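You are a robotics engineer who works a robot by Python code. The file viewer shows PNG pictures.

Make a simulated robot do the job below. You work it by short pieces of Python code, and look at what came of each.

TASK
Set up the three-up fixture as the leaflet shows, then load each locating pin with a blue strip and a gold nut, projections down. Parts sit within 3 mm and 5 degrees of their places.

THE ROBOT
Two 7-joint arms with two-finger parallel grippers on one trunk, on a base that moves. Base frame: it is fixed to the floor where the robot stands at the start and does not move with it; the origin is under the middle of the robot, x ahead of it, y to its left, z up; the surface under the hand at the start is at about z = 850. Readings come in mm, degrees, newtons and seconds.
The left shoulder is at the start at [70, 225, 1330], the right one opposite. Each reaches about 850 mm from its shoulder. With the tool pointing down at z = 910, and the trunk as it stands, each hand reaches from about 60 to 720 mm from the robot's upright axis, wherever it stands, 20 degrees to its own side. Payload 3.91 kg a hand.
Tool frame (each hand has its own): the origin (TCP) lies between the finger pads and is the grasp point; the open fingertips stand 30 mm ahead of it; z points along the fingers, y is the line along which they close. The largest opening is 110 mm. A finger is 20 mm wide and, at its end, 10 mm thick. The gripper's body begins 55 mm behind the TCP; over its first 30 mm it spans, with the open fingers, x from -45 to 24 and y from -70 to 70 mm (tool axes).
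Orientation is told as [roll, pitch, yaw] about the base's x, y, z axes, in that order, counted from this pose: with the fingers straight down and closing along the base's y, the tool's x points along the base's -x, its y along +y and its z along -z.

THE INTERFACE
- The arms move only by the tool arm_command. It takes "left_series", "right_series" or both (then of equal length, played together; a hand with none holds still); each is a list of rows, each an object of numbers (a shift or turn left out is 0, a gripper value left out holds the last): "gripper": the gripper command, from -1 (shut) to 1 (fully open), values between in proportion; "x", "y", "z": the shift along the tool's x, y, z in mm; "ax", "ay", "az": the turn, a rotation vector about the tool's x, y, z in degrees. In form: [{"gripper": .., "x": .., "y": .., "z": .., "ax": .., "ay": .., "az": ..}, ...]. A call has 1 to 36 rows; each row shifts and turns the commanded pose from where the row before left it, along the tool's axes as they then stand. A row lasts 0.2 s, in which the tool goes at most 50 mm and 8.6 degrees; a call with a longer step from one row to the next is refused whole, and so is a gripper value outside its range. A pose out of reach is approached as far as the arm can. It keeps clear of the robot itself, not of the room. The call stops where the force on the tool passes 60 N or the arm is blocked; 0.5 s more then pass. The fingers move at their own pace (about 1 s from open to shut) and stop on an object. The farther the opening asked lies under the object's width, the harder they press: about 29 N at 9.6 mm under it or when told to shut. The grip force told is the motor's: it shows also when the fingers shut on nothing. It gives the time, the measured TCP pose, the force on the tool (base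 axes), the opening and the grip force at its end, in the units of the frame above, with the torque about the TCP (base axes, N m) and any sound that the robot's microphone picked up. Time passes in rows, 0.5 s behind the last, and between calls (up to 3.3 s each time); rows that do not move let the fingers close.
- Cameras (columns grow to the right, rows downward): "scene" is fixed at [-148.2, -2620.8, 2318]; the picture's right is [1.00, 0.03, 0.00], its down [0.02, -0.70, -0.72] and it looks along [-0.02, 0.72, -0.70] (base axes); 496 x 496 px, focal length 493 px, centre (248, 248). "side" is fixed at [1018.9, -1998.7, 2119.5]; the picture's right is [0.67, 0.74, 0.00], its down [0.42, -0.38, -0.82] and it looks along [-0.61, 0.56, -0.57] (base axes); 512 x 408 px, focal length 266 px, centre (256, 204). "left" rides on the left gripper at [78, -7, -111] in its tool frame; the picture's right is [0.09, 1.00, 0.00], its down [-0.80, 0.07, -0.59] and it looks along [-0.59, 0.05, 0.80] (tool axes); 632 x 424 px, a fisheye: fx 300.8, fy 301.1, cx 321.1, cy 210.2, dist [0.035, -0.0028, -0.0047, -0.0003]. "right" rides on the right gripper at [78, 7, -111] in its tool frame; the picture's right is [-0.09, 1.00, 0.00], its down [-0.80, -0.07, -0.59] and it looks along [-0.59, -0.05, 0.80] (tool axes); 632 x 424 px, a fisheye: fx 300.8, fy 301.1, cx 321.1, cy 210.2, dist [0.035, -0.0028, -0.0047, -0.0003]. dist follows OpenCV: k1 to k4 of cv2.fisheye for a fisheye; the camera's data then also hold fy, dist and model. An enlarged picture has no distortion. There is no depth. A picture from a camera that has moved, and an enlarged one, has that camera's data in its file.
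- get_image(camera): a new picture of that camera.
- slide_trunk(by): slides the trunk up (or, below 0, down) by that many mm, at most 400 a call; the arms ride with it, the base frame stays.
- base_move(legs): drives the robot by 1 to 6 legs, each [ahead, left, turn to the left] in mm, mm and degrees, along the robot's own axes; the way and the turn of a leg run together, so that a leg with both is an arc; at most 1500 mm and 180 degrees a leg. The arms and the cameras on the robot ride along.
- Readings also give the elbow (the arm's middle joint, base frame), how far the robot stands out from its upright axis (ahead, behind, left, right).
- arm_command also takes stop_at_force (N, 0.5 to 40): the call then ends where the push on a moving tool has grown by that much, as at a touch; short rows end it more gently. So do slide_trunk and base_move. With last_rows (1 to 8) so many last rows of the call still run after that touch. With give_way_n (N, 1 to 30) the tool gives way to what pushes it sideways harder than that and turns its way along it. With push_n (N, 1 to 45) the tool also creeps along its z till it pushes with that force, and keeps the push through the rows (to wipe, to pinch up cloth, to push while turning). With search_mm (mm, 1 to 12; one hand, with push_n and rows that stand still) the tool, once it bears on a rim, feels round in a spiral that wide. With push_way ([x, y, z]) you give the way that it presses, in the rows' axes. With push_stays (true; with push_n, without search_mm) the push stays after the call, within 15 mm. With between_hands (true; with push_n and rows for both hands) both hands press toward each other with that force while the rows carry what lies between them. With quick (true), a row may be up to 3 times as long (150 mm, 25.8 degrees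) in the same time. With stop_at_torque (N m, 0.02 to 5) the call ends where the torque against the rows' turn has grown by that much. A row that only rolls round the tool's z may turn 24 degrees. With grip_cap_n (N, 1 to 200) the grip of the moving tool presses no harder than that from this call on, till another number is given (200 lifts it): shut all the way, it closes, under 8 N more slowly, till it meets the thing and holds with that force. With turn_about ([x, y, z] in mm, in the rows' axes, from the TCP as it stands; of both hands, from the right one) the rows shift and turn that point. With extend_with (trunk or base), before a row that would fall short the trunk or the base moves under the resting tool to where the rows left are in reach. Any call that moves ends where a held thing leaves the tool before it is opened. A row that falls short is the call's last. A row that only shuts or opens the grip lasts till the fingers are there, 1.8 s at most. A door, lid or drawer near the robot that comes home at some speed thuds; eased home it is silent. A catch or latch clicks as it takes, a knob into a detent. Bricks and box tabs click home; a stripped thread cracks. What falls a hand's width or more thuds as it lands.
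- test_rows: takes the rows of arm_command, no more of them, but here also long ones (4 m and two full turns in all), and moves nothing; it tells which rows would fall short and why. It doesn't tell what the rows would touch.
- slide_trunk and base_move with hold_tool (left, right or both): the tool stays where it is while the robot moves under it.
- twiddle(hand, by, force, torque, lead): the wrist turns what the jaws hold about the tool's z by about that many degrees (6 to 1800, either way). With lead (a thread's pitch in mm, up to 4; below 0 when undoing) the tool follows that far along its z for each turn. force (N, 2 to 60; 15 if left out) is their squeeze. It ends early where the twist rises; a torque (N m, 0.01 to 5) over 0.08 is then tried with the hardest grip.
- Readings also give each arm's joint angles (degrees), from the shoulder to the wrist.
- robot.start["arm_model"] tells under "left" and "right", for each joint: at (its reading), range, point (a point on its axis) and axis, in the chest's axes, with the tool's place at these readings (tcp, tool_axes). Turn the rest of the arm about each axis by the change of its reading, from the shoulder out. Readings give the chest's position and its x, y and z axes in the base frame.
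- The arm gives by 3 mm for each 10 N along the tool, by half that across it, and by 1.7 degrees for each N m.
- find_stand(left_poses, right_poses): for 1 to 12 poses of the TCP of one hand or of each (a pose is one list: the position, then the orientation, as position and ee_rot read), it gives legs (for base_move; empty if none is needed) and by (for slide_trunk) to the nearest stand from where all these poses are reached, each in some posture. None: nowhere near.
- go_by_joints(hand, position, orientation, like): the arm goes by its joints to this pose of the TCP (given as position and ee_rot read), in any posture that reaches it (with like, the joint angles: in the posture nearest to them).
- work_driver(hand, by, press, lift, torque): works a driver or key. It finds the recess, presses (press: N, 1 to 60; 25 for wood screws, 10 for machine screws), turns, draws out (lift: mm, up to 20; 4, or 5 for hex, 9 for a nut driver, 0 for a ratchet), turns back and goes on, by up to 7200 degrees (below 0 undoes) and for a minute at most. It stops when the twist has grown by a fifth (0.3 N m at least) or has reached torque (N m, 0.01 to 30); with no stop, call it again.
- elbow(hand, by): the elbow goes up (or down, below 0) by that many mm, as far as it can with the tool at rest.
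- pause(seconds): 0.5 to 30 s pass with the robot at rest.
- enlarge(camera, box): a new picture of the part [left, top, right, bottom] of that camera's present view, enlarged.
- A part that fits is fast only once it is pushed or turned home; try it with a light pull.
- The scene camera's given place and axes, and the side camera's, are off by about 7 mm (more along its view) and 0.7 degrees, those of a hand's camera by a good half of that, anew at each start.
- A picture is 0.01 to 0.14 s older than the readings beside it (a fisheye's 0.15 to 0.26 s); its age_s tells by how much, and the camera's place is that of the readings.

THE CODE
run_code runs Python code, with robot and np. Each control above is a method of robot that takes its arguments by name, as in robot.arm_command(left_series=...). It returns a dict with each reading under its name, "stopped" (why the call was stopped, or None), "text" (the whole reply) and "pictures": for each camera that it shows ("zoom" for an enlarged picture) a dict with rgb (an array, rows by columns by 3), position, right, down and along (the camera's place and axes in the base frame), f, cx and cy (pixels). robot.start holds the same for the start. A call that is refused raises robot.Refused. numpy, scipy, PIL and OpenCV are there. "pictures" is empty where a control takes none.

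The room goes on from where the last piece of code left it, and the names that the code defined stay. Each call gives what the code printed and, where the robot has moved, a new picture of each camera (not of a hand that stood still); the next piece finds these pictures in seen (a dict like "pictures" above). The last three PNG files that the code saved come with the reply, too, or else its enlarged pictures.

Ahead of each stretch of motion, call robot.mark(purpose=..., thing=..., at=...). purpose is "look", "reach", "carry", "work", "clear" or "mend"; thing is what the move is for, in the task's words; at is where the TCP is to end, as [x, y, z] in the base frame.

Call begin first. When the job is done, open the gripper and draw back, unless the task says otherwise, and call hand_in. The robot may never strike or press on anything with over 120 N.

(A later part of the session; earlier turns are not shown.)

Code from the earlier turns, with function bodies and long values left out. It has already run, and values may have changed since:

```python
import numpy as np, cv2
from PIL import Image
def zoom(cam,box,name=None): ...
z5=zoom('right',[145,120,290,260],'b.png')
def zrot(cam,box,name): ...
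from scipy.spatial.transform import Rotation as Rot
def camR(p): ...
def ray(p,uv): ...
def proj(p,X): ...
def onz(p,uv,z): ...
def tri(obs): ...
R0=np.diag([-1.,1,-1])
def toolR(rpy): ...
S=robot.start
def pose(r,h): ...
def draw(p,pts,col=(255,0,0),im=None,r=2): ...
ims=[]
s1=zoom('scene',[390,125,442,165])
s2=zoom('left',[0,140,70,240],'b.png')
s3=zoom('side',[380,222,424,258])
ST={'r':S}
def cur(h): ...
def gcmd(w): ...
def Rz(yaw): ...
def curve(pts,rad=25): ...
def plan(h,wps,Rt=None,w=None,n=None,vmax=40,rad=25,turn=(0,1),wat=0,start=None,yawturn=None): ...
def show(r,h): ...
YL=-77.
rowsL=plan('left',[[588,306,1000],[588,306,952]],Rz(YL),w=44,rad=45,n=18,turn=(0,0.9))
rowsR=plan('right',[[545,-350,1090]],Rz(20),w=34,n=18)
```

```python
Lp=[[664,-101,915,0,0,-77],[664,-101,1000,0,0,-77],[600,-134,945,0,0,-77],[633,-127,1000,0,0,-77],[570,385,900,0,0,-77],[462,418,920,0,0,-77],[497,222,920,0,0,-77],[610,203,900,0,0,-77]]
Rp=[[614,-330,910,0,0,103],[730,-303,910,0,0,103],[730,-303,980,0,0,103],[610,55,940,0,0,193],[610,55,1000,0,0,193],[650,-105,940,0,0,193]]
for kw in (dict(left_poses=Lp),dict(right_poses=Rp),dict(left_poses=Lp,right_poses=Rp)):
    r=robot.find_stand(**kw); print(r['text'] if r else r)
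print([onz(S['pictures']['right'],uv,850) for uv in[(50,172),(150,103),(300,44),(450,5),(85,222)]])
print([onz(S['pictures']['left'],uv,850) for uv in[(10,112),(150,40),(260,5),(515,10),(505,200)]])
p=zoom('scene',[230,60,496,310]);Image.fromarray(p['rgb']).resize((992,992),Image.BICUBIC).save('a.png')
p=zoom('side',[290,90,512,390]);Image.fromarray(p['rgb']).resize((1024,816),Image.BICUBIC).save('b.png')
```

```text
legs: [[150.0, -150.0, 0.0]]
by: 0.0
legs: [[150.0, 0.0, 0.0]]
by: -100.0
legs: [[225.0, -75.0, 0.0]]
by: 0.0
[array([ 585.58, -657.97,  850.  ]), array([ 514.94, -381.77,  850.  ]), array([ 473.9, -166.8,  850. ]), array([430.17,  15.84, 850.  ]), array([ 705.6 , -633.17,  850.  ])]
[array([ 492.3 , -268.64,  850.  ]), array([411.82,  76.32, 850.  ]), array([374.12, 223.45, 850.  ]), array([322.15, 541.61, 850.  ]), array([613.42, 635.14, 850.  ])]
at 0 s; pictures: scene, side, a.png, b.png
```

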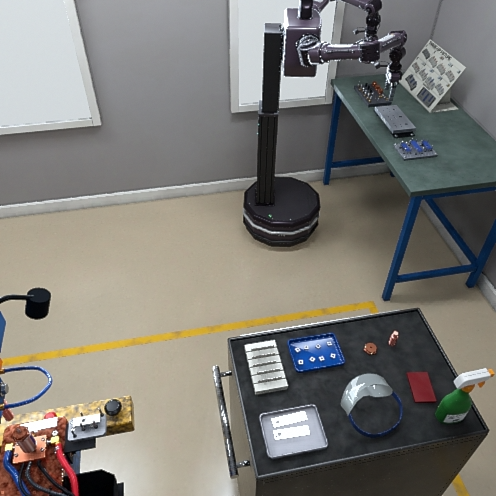

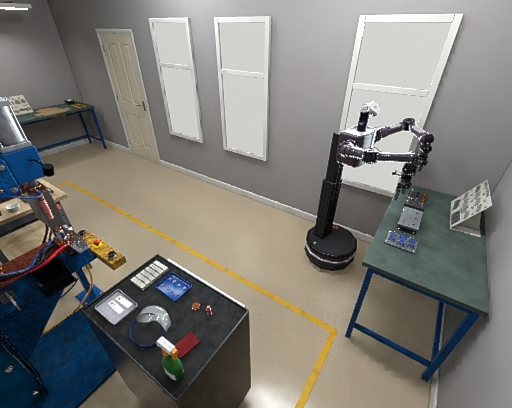

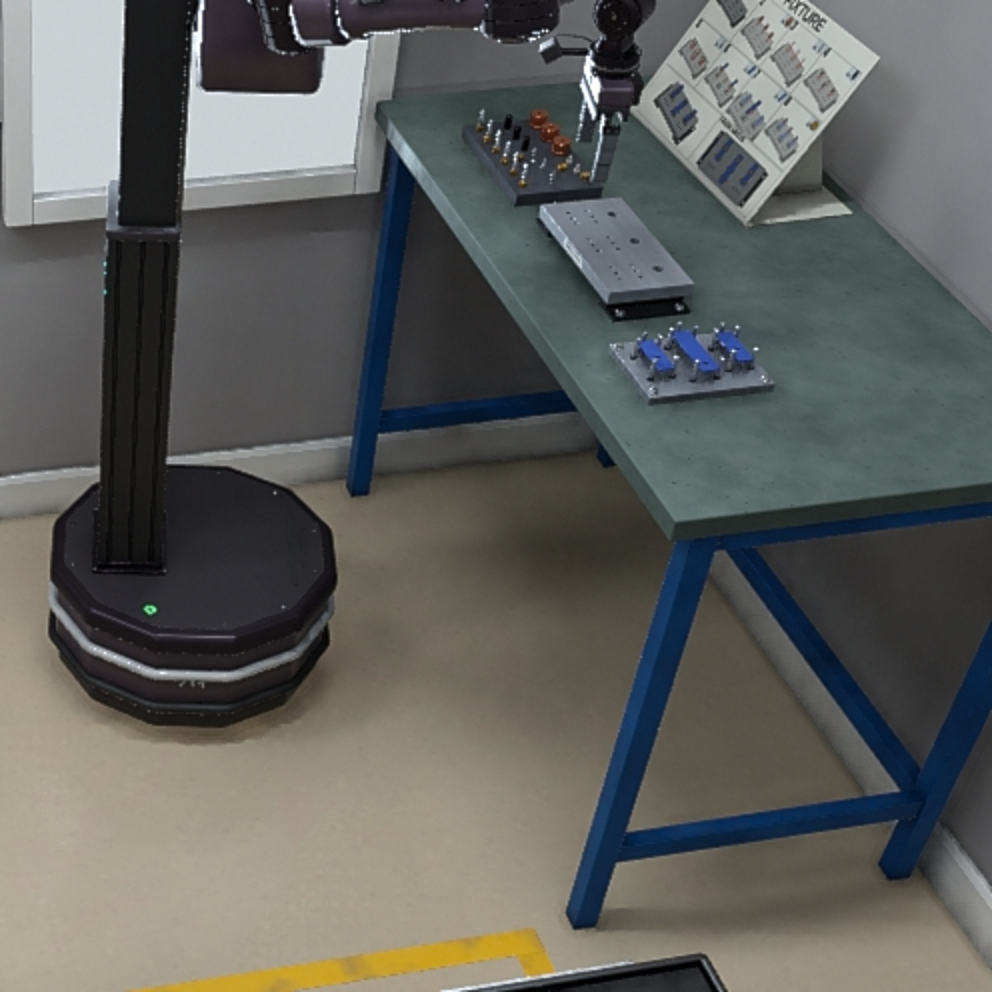

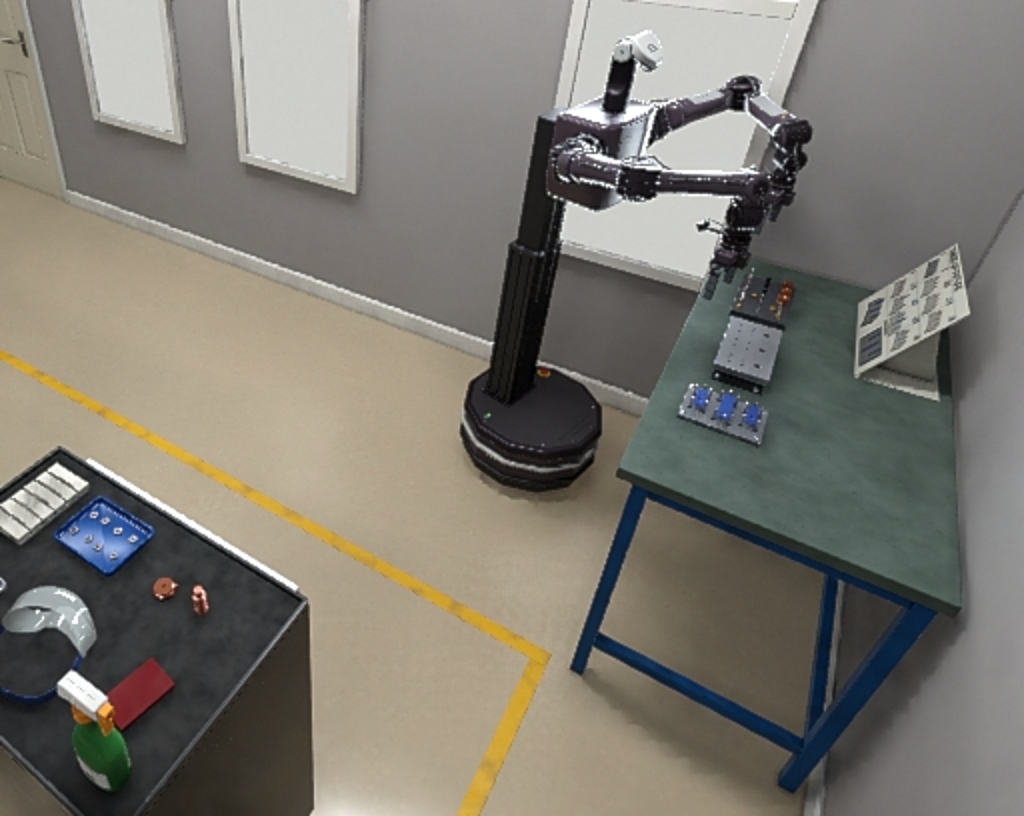

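```python
AM=S['arm_model']
def fk(h,q):
    m=AM[h];Rm=np.eye(3);t=np.zeros(3);axs=[];pts=[]
    for i in range(7):
        a=np.array(m['axis'][i]);a=a/np.linalg.norm(a);p=np.array(m['point'][i])
        axs.append(Rm@a);pts.append(Rm@p+t)
        Ri=Rot.from_rotvec(a*np.radians(q[i]-m['at'][i])).as_matrix()
        t=t+Rm@(p-Ri@p);Rm=Rm@Ri
    return Rm@np.array(m['tcp'])+t,Rm@np.array(m['tool_axes']).T,np.array(axs),np.array(pts)
def ik(h,P,R,q0,it=60):
    rg=np.array(AM[h]['range']);q=np.array(q0,float);mid=rg.mean(1);hw=(rg[:,1]-rg[:,0])/2
    for k in range(it):
        p,Rr,ax,pt=fk(h,q)
        e=np.r_[(P-p)/300,Rot.from_matrix(R@Rr.T).as_rotvec()]
        J=np.vstack([np.cross(ax,p-pt).T/300,ax.T])
        Jp=J.T@np.linalg.inv(J@J.T+1e-4*np.eye(6))
        g=-((q-mid)/hw)**7*0.15
        dq=Jp@e+(np.eye(7)-Jp@J)@g
        dq*=min(1,0.3/np.abs(dq).max()); q=np.clip(q+np.degrees(dq),rg[:,0],rg[:,1])
    p,Rr,ax,pt=fk(h,q)
    return q,np.linalg.norm(P-p)+np.degrees(np.linalg.norm(Rot.from_matrix(R@Rr.T).as_rotvec())),min((q-rg[:,0]).min(),(rg[:,1]-q).min())
def evalstand(x,y,hd,dz,h,poses,verbose=False):
    Rb=Rot.from_euler('z',hd,degrees=True).as_matrix();c=np.array([x+7,y,1331+dz]);ms=[]
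    for ps in poses:
        q0=np.array(AM[h]['at']);q0[6]+=(ps[5]-hd)*(1 if h=='left' else -1)
        q,e,m=ik(h,Rb.T@(np.array(ps[:3])-c),Rb.T@Rz(ps[5]),q0,30); ms.append(m if e<2 else -e)
        if verbose: print(ps,q,round(e,1),round(m,1))
    return min(ms)
import time;t0=time.time()
res=[]
for x in(150,225,280):
  for y in(-30,-90,-150):
    for hd in(0,13):
      for dz in(0,60):
        a=evalstand(x,y,hd,dz,'left',Lp);b=evalstand(x,y,hd,dz,'right',Rp);res.append((round(min(a,b),1),x,y,hd,dz,round(a,1),round(b,1)))
for r_ in sorted(res)[::-1][:14]:print(r_)
print(time.time()-t0)
evalstand(225,-75,0,0,'left',Lp,1);evalstand(225,-75,0,0,'right',Rp,1)
```

```text
(np.float64(14.4), 280, -30, 0, 60, np.float64(14.4), np.float64(15.6))
(np.float64(14.3), 225, -30, 0, 60, np.float64(14.3), np.float64(15.9))
(np.float64(13.0), 225, -30, 0, 0, np.float64(13.0), np.float64(13.8))
(np.float64(12.3), 280, -90, 13, 60, np.float64(12.3), np.float64(16.4))
(np.float64(11.7), 150, -30, 0, 0, np.float64(11.7), np.float64(13.8))
(np.float64(11.3), 225, -150, 13, 0, np.float64(17.1), np.float64(11.3))
(np.float64(11.2), 280, -90, 13, 0, np.float64(11.5), np.float64(11.2))
(np.float64(10.6), 225, -90, 13, 0, np.float64(10.6), np.float64(12.2))
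(np.float64(10.3), 225, -90, 13, 60, np.float64(10.3), np.float64(16.6))
(np.float64(10.3), 225, -150, 13, 60, np.float64(16.9), np.float64(10.3))
(np.float64(10.1), 280, -150, 13, 0, np.float64(17.3), np.float64(10.1))
(np.float64(10.0), 280, -150, 13, 60, np.float64(16.9), np.float64(10.0))
(np.float64(9.2), 150, -150, 13, 0, np.float64(13.1), np.float64(9.2))
(np.float64(6.8), 150, -30, 0, 60, np.float64(6.8), np.float64(13.4))
6.964365005493164
[664, -101, 915, 0, 0, -77] [  84.14    3.92 -112.57   80.77  -66.44   -1.94   90.56] 0.0 17.6
[664, -101, 1000, 0, 0, -77] [  98.98    4.86 -113.88   90.36  -66.81    9.06   98.42] 0.0 17.2
[600, -134, 945, 0, 0, -77] [  89.38   -0.36 -112.99   92.38  -67.     -1.31  105.55] 0.0 17.0
[633, -127, 1000, 0, 0, -77] [  99.19    1.01 -113.05   92.87  -66.66    8.31  104.65] 0.0 17.3
[570, 385, 900, 0, 0, -77] [  74.56   85.6  -107.05  100.57  -58.41   -6.7    26.23] 0.0 25.6
[462, 418, 920, 0, 0, -77] [  78.65  107.74 -112.85  112.61  -57.52   -9.01   14.53] 0.0 26.5
[497, 222, 920, 0, 0, -77] [  71.68   81.12 -107.71  129.57  -62.77  -23.99   55.99] 0.0 14.4
[610, 203, 900, 0, 0, -77] [  77.16   61.64 -108.41  108.51  -63.44  -14.67   57.36] 0.0 20.6
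[614, -330, 910, 0, 0, 103] [  78.61   58.1  -108.06  109.54  -65.67  -14.51   36.26] 0.0 18.3
[730, -303, 910, 0, 0, 103] [  82.29   39.46 -109.1    83.3   -65.71   -3.05   31.17] 0.0 18.3
[730, -303, 980, 0, 0, 103] [  94.42   41.48 -113.4    90.84  -69.69    3.18   36.2 ] 0.0 14.3
[610, 55, 940, 0, 0, 193] [  85.28  -13.57 -110.63   74.38  -70.03    0.97  -14.09] 0.0 9.4
[610, 55, 1000, 0, 0, 193] [  97.21  -13.21 -110.83   81.42  -68.74   10.48   -7.75] 0.0 9.8
[650, -105, 940, 0, 0, 193] [  88.71   14.9  -113.13   94.53  -66.79   -2.8   -23.74] 0.0 17.2
at 0 s; pictures: none, as the robot has not moved
```

```python
evalstand(215,-55,0,0,'left',[[463,303,1120,0,0,0]],1);evalstand(215,-55,0,0,'right',[[520,-148,1113,0,0,0]],1)
print(evalstand(215,-55,0,0,'left',Lp+[[520,220,980,0,0,-77],[500,222,900,0,0,-77],[513,276,903,0,0,-77],[513,276,903,0,0,-30],[513,276,903,0,0,-130]],1))
print(evalstand(215,-55,0,0,'right',Rp+[[560,-360,1090,0,0,20],[600,-360,1050,0,0,20]],1))
```

```text
[463, 303, 1120, 0, 0, 0] [ 45.55 114.66 -39.56 144.   -80.36  16.63 131.07] 17.1 0.0
[520, -148, 1113, 0, 0, 0] [ 112.47   33.79 -100.59  136.35  -77.9    14.6   172.  ] 20.4 0.0
[664, -101, 915, 0, 0, -77] [  83.57   -0.25 -112.24   74.9   -66.95   -0.33   89.29] 0.0 17.1
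[664, -101, 1000, 0, 0, -77] [  98.35    0.83 -113.69   84.78  -67.21   10.66   97.29] 0.0 16.8
[600, -134, 945, 0, 0, -77] [  88.76   -3.99 -112.44   86.78  -67.56    0.23  104.01] 0.0 16.4
[633, -127, 1000, 0, 0, -77] [  98.51   -2.81 -112.77   87.18  -67.18    9.85  103.22] 0.0 16.8
[570, 385, 900, 0, 0, -77] [  74.79   82.98 -106.81  101.46  -59.15   -7.73   29.61] 0.0 24.8
[462, 418, 920, 0, 0, -77] [  77.32  105.27 -111.73  114.72  -57.57  -10.34   18.77] 0.0 26.4
[497, 222, 920, 0, 0, -77] [  73.09   75.8  -108.25  128.86  -64.32  -24.09   61.15] 0.0 15.1
[610, 203, 900, 0, 0, -77] [  78.05   57.37 -108.96  107.04  -63.87  -14.16   60.43] 0.0 20.1
[520, 220, 980, 0, 0, -77] [  89.8    75.65 -111.53  132.71  -73.83  -14.35   68.  ] 0.0 10.2
[500, 222, 900, 0, 0, -77] [  69.4    73.94 -107.81  125.56  -61.07  -25.44   58.85] 0.0 18.4
[513, 276, 903, 0, 0, -77] [  70.86   81.56 -107.22  121.46  -59.55  -20.23   47.76] 0.0 22.5
[513, 276, 903, 0, 0, -30] [  70.79   81.56 -107.14  121.45  -59.56  -20.23   94.75] 0.0 22.5
[513, 276, 903, 0, 0, -130] [  70.86   81.56 -107.22  121.46  -59.55  -20.23   -5.24] 0.0 22.5
10.172223829652452
[614, -330, 910, 0, 0, 103] [  78.7    59.93 -107.6   107.13  -65.38  -13.07   32.21] 0.0 18.6
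[730, -303, 910, 0, 0, 103] [  82.18   40.47 -108.88   80.43  -65.64   -1.86   27.53] 0.0 18.4
[730, -303, 980, 0, 0, 103] [  94.18   42.67 -113.29   87.93  -69.87    3.94   32.3 ] 0.0 14.1
[610, 55, 940, 0, 0, 193] [  86.24  -10.05 -111.31   77.12  -69.1     1.14  -14.98] 0.0 13.0
[610, 55, 1000, 0, 0, 193] [  97.82   -9.66 -111.55   83.96  -68.03   10.27   -8.91] 0.0 13.3
[650, -105, 940, 0, 0, 193] [  88.62   18.14 -112.97   94.6   -66.87   -2.9   -26.92] 0.0 17.1
[560, -360, 1090, 0, 0, 20] [ 123.89   76.36 -121.83  131.33  -84.      6.7   123.01] 12.1 0.0
[600, -360, 1050, 0, 0, 20] [ 110.95   70.28 -117.86  121.31  -79.74    1.93  119.49] 0.0 4.3
-12.082680595271555
at 0 s; pictures: none, as the robot has not moved
```

```python
DB=[]   # saved views
def keepview(tag,h,box,r=None):
    r=ST['r'] if r is None else r
    p=zoom(h,box); P,R=pose(r,h) if h in('left','right') else (None,None)
    v=dict(p);v.update(tag=tag,h=h,P=P,R=R,w=r.get(h+'_gripper_width'));DB.append(v);return v
V={}
for tag,h,box in[('L0a','left',[200,95,305,200]),('L0b','left',[300,60,410,190]),('L0c','left',[205,70,320,150]),('L0d','left',[50,130,165,220]),('L0f1','left',[140,130,245,235]),('L0f2','left',[405,150,510,255]),
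                 ('R0a','right',[315,120,420,215]),('R0b','right',[400,90,510,190]),('R0f1','right',[145,150,250,255]),('R0f2','right',[405,135,510,240]),('R0c','right',[525,70,630,175])]:
    V[tag]=keepview(tag,h,box)
robot.mark(purpose='reach',thing='copper electrode on the rack',at=[678,247,1120])
r=robot.base_move(legs=[[217,-56,0]]);show(r,'left');show(r,'right');print(r['robot x, y, heading'],r['chest position'],r['chest axes'])
for h in('left','right'):
    P,R=pose(r,h);p=r['pictures'].get(h) or robot.get_image(camera=h)['pictures'][h]
    print(h,R.T@(p['position']-P)); print(np.round(camR(p)@R,4)*100)
```

```text
left t 2.7 pos [679.3, 245.5, 1119.8] rot [0.0, 0.2, 0.1] F [-0.2, 0.1, 0.5] T [0.0, 0.01, 0.04] w 110.2 gf 0.0 stopped None
right t 2.7 pos [735.5, -204.4, 1111.8] rot [-0.1, 0.1, 0.0] F [-0.8, -0.2, -0.5] T [0.0, 0.0, 0.0] w 110.1 gf 0.0 stopped None
[214.0, -57.6, 0.1] [222.8, -57.2, 1329.1] [[1.0, -0.0001, -0.005], [0.0001, 1.0, -0.0006], [0.005, 0.0006, 1.0]]
left [  75.8    -7.27 -110.14]
[[  8.59  99.63   0.3 ]
 [-80.09   7.07 -59.47]
 [-59.27   4.87  80.39]]
right [  77.7     6.5  -114.28]
[[ -8.92  99.6   -0.16]
 [-80.17  -7.27 -59.34]
 [-59.11  -5.17  80.5 ]]
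at 3 s; pictures: scene, right, left, side, 044_zoom.png, 045_zoom.png, 046_zoom.png
```

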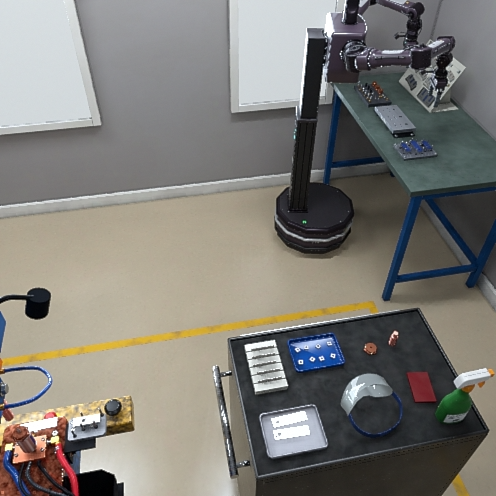

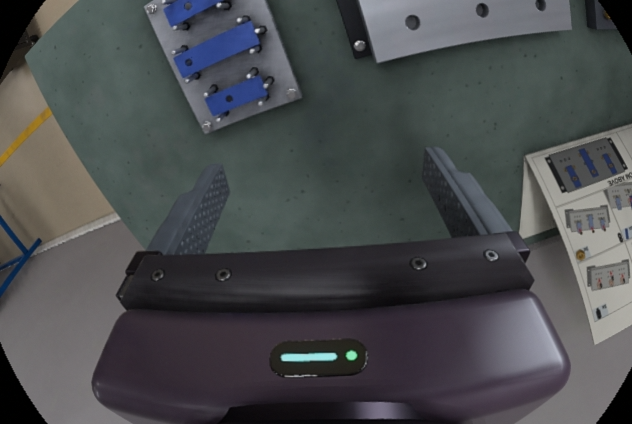

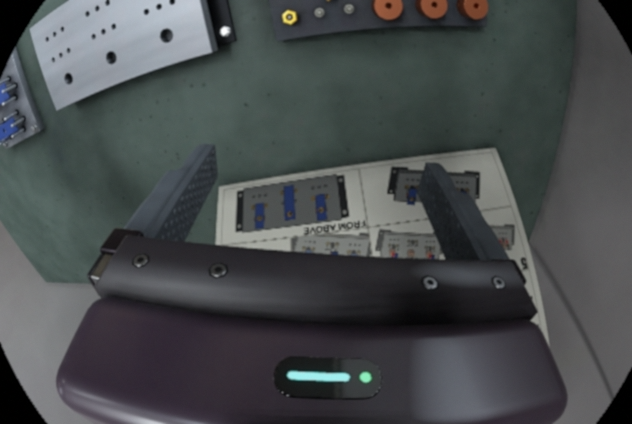

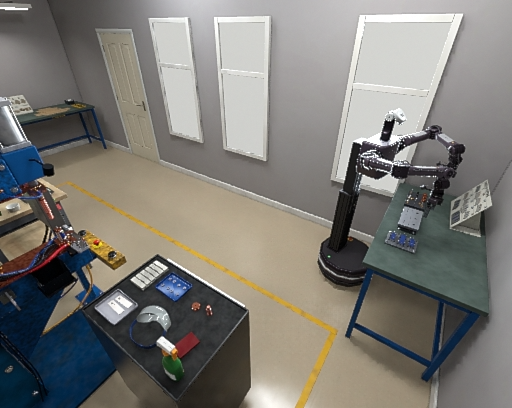

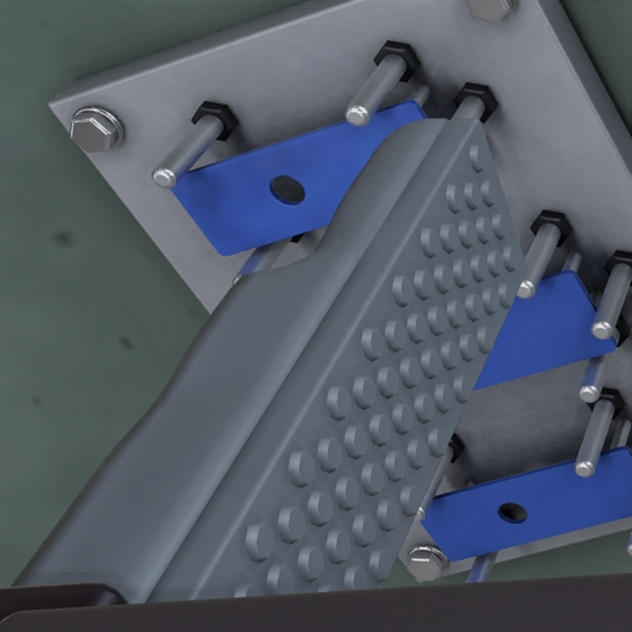

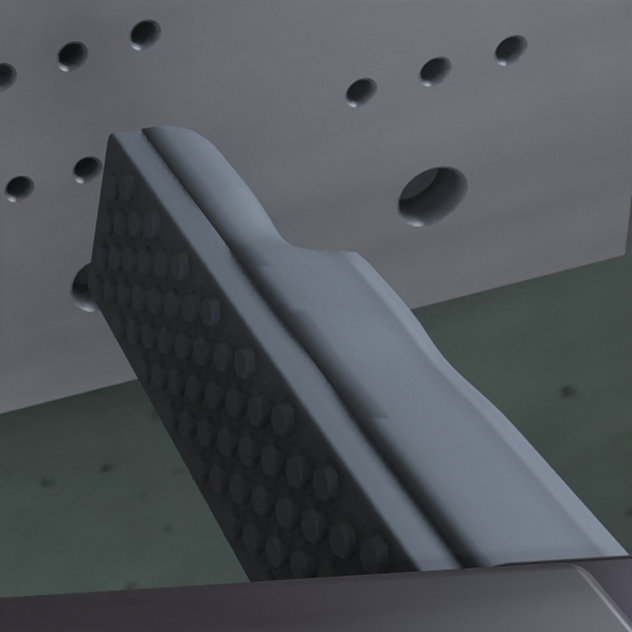

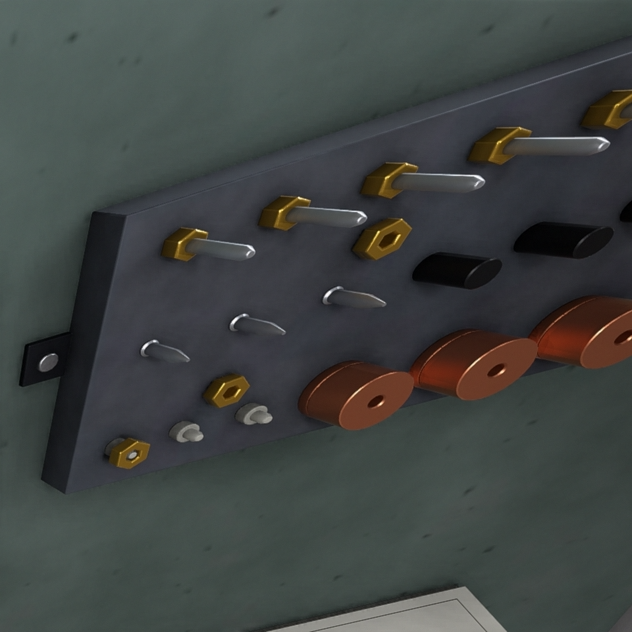

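```python
S1=r
for tag,h,box in[('L1a','left',[270,0,375,60]),('L1b','left',[365,0,495,60]),('L1d','left',[30,0,235,110]),('L1f1','left',[140,130,245,235]),('L1f2','left',[405,150,510,255]),
                 ('R1a','right',[140,0,305,140]),('R1b','right',[335,0,580,70]),('R1f1','right',[145,150,250,255]),('R1f2','right',[405,135,510,240])]:
    V[tag]=keepview(tag,h,box)
zrot('left',[230,160,355,260],'a.png')
zrot('right',[555,235,632,330],'b.png')
zrot('right',[545,130,632,265],'c.png')
```

```text
at 3 s; pictures: a.png, b.png, c.png
```

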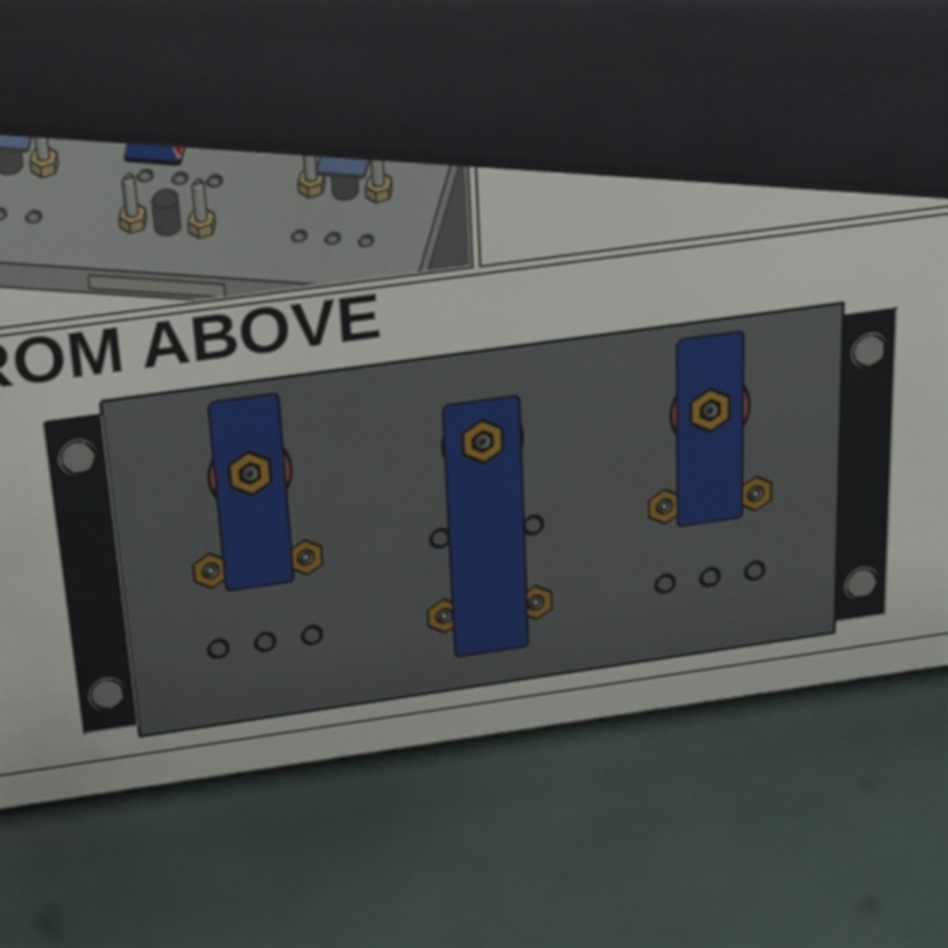

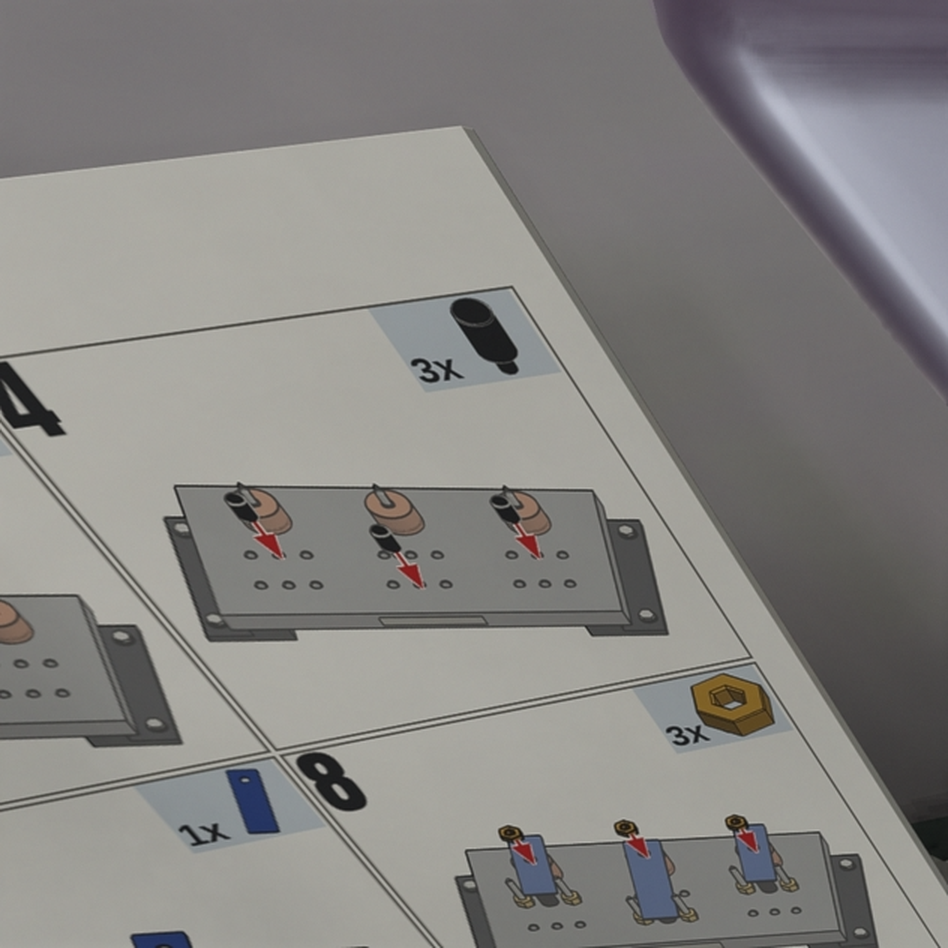

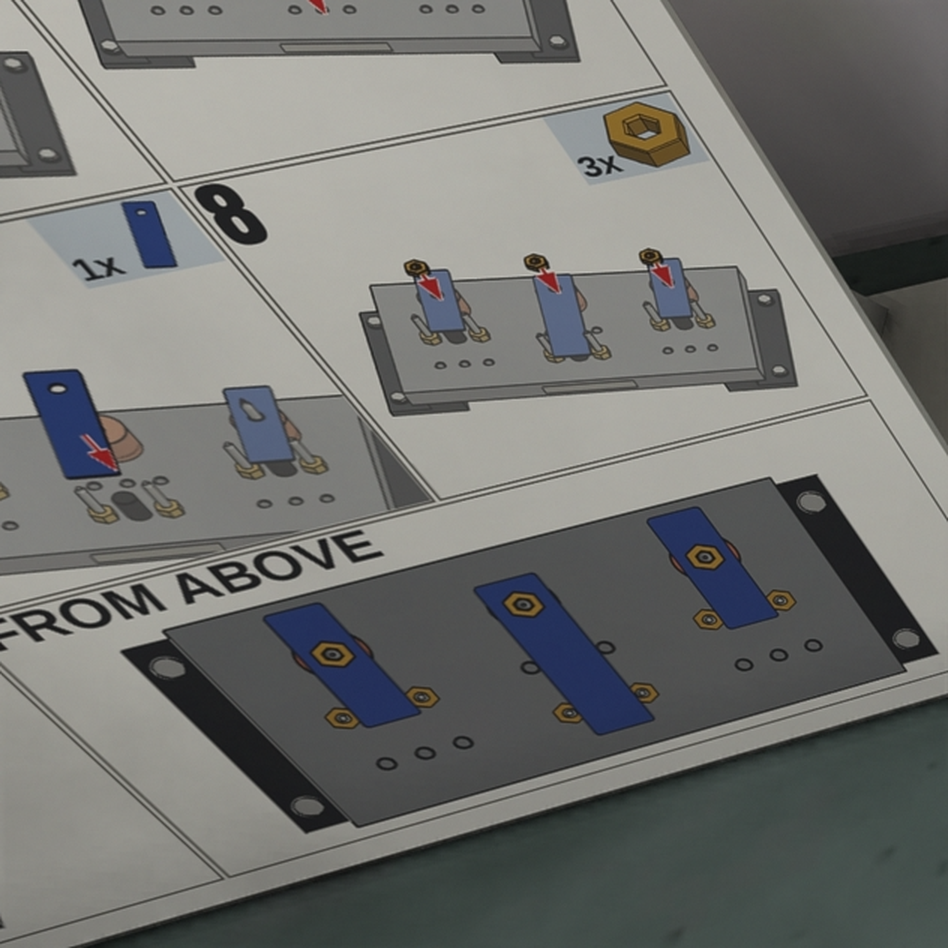

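```python
CMD={'left':[np.array([679.6,245.0,1119.5]),Rz(0.05)],'right':[np.array([736.0,-205.5,1112.5]),Rz(0.0)]}
LOG=[]
def apply_rows(h,rows):
    P,R=CMD[h]
    for w in rows:
        P=P+R@np.array([w.get('x',0),w.get('y',0),w.get('z',0)]);R=R@Rot.from_rotvec(np.radians([w.get('ax',0),w.get('ay',0),w.get('az',0)])).as_matrix()
    CMD[h]=[P,R]
def cur(h): return CMD[h][0].copy(),CMD[h][1].copy()
def run(L=None,Rr=None,**kw):
    a={}
    if L is not None:a['left_series']=L
    if Rr is not None:a['right_series']=Rr
    r=robot.arm_command(**a,**kw)
    for h,rows in(('left',L),('right',Rr)):
        if rows is not None:
            apply_rows(h,rows);show(r,h);print('   cmd',CMD[h][0],'meas-cmd',np.array(r[h+'_position'])-CMD[h][0]);LOG.append((h,CMD[h][0].copy(),CMD[h][1].copy(),r))
    return r
def keepview(tag,h,box,r=None):
    r=ST['r'] if r is None else r
    p=zoom(h,box); P,R=pose(r,h) if h in('left','right') else (None,None)
    v=dict(p);v.update(tag=tag,h=h,P=P,R=R,w=r.get(h+'_gripper_width'),clock=r['clock'],cmd=cur(h) if h in CMD else None);DB.append(v);V[tag]=v;return v
rowsL=plan('left',[[588,306,1020],[588,306,952]],Rz(YL),w=44,rad=55,n=17,turn=(0,0.95))
rowsR=plan('right',[[620,-340,1050]],Rz(20),w=34,n=17)
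t=robot.test_rows(left_series=rowsL,right_series=rowsR)['text'];print(t)
if 'every row' in t:
    robot.mark(purpose='reach',thing='copper electrode',at=[588,306,952])
    r=run(rowsL,rowsR);print(r['left_joint angles'],r['right_joint angles'])
```

```text
every row is in reach
left t 7.2 pos [585.7, 304.9, 953.2] rot [-0.3, -0.1, -77.1] F [0.7, -0.6, 1.0] T [0.0, 0.01, 0.02] w 43.7 gf 0.0 stopped None
   | left joints allow a turn about the tool's z of: [220.0, -120.0] | right joints allow a turn about the tool's z of: [50.0, -300.0]
   cmd [588. 306. 952.] meas-cmd [-2.3 -1.1  1.2]
right t 7.2 pos [619.4, -339.6, 1050.8] rot [0.0, 0.1, 19.8] F [0.2, 0.4, -0.1] T [0.02, 0.0, 0.04] w 34.0 gf 0.0 stopped None
   | left joints allow a turn about the tool's z of: [220.0, -120.0] | right joints allow a turn about the tool's z of: [50.0, -300.0]
   cmd [ 620. -340. 1050.] meas-cmd [-0.6  0.4  0.8]
[102.3, 76.8, -126.6, 113.8, -66.2, -7.0, 47.6] [119.3, 62.3, -127.5, 120.1, -73.8, 5.8, 124.4]
at 7 s; pictures: scene, right, left, side
```

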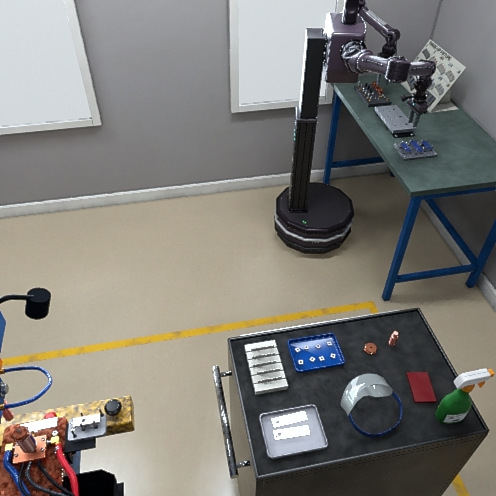

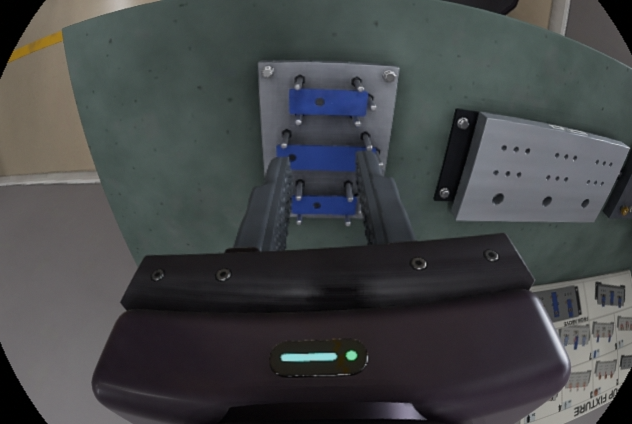

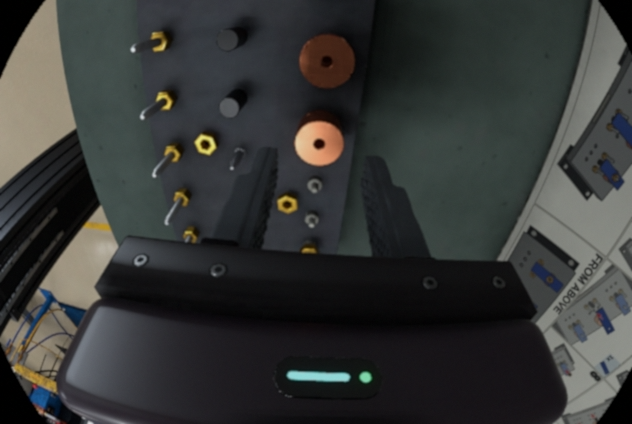

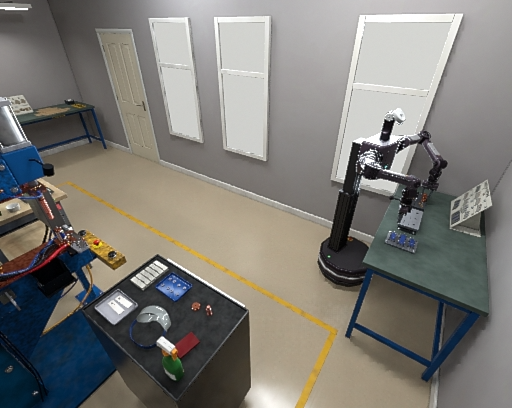

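```python
S2=r
for tag,h,box in[('L2a','left',[250,110,390,250]),('L2b','left',[130,90,270,250]),('L2c','left',[120,0,260,130]),('L2d','left',[265,20,390,175]),
                 ('R2a','right',[440,105,632,230]),('R2b','right',[250,55,405,230]),('R2f','right',[255,140,400,255]),('R2c','right',[480,130,560,215]),('R2d','right',[545,135,625,215])]:
    keepview(tag,h,box)
def sv(name,*tags,k=1):
    im=np.hstack([V[t]['rgb'] if isinstance(t,str) else t for t in tags]);im=Image.fromarray(im)
    if k!=1: im=im.resize((int(im.width*k),int(im.height*k)),Image.BICUBIC)
    im.save(name)
def gam(t,g=0.6): return (255*((V[t]['rgb'] if isinstance(t,str) else t)/255.)**g).astype(np.uint8)
sv('a.png',gam('L2a'),gam('L2b'));sv('b.png',gam('L2c'),gam('L2d'));sv('c.png','R2a',gam('R2f'))
for h in('left','right'):
    P,R=pose(r,h);p=V['L2a' if h=='left' else 'R2a']
    print(h,R.T@(p['position']-P),p['position'],r['pictures'][h]['position'],CMD[h][1].T@(p['position']-CMD[h][0])); print(np.round(camR(p)@R,4)*100)
```

```text
Traceback (most recent call last):
  File "code16", line 14, in <module>
    print(h,R.T@(p['position']-P),p['position'],r['pictures'][h]['position'],CMD[h][1].T@(p['position']-CMD[h][0])); print(np.round(camR(p)@R,4)*100)
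                                                ~~~~~~~~~~~~~^^^
KeyError: 'left'
at 7 s; pictures: a.png, b.png, c.png
```

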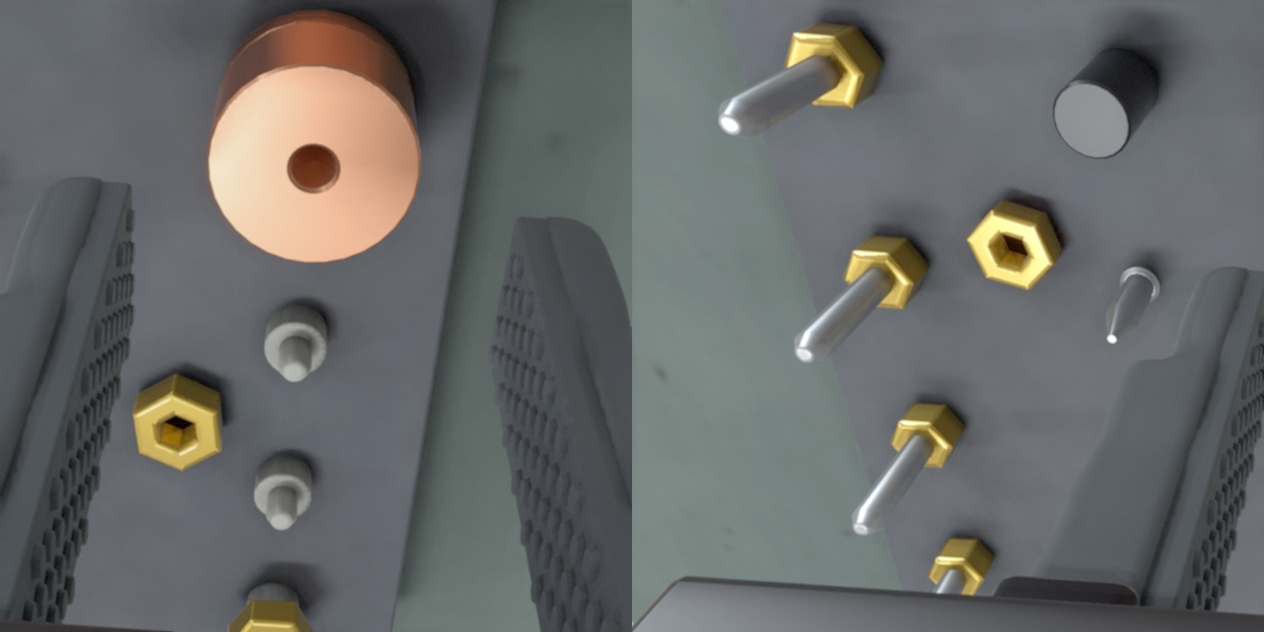

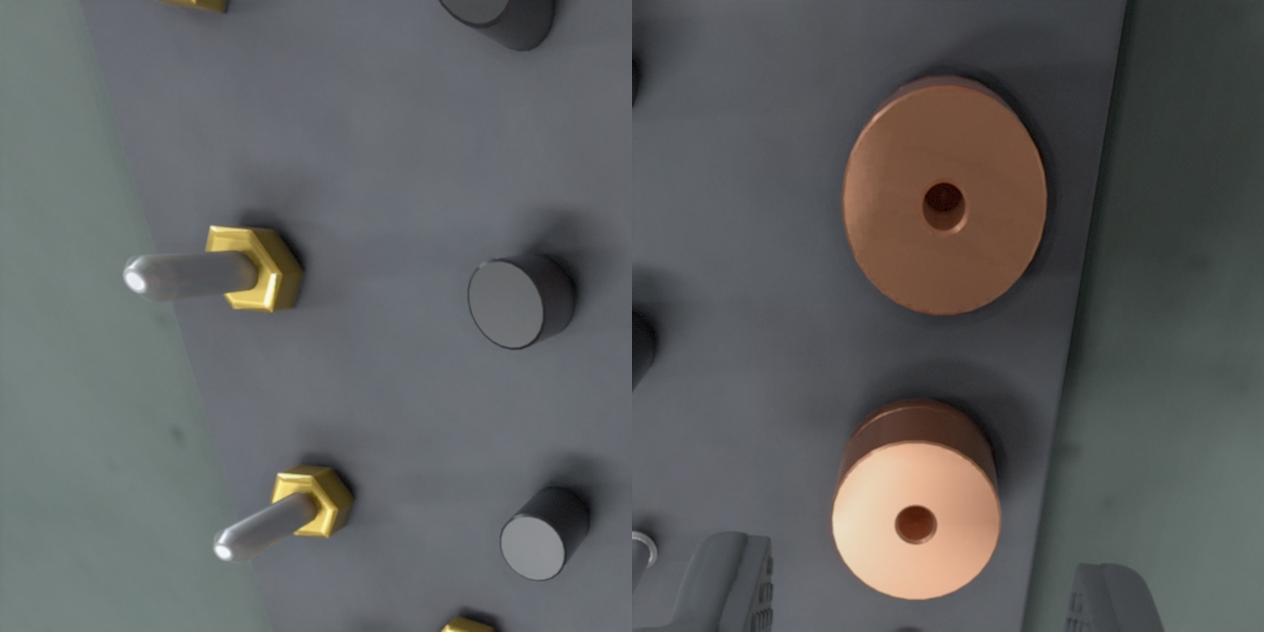

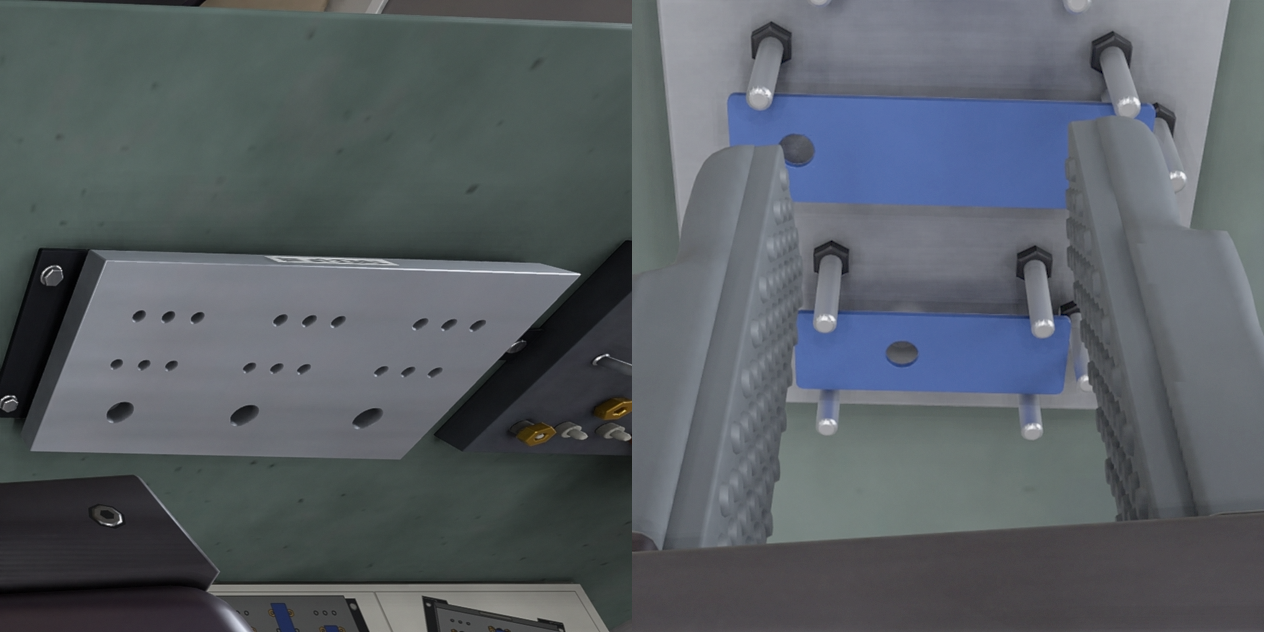

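```python
def crop(t,c,hw=50,k=4,g=0.6,grid=10):
    im=V[t]['rgb'] if isinstance(t,str) else t
    x0,y0=int(c[0]-hw),int(c[1]-hw)
    M=np.array([[k,0,-x0*k],[0,k,-y0*k]],float)
    o=cv2.warpAffine(im,M,(2*hw*k,2*hw*k),flags=cv2.INTER_CUBIC).astype(float)
    lo,hi=np.percentile(o,0.5),np.percentile(o,99.5);o=(255*np.clip((o-lo)/(hi-lo),0,1)**g).astype(np.uint8).copy()
    for x in range((x0//grid+1)*grid,x0+2*hw,grid):
        for y in range((y0//grid+1)*grid,y0+2*hw,grid): cv2.circle(o,((x-x0)*k,(y-y0)*k),1,(255,0,0),-1)
        if x%(2*grid)==0: cv2.putText(o,str(x),((x-x0)*k-12,10),0,0.35,(255,255,0),1)
    for y in range((y0//grid+1)*grid,y0+2*hw,grid):
        if y%(2*grid)==0: cv2.putText(o,str(y),(0,(y-y0)*k+4),0,0.35,(255,255,0),1)
    return o
sv('a.png',gam('L1f1',.7),gam('L1f2',.7));sv('b.png',gam('R1f1',.7),gam('R1f2',.7))
sv('c.png',gam('L0a',.7),gam('L0b',.7))
for h in('left','right'):
    P,R=pose(S2,h);p=V['L2a' if h=='left' else 'R2a']
    print(h,R.T@(p['position']-P),p['position'],seen[h]['position'],CMD[h][1].T@(p['position']-CMD[h][0])); print(np.round(camR(p)@R,4)*100)
```

```text
left [  76.57   -7.41 -110.1 ] [ 561.9  378.2 1063.2] [ 561.9  378.2 1063.2] [  76.22   -9.19 -111.2 ]
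[[  9.16  99.58  -0.03]
 [-80.11   7.35 -59.4 ]
 [-59.15   5.46  80.45]]
right [  78.3     6.54 -112.16] [ 543.7 -359.9 1163.1] [ 543.7 -359.9 1163.1] [  78.5    7.4 -113.1]
[[ -8.75  99.61   0.13]
 [-80.18  -6.96 -59.36]
 [-59.13  -5.31  80.47]]
at 7 s; pictures: a.png, b.png, c.png
```

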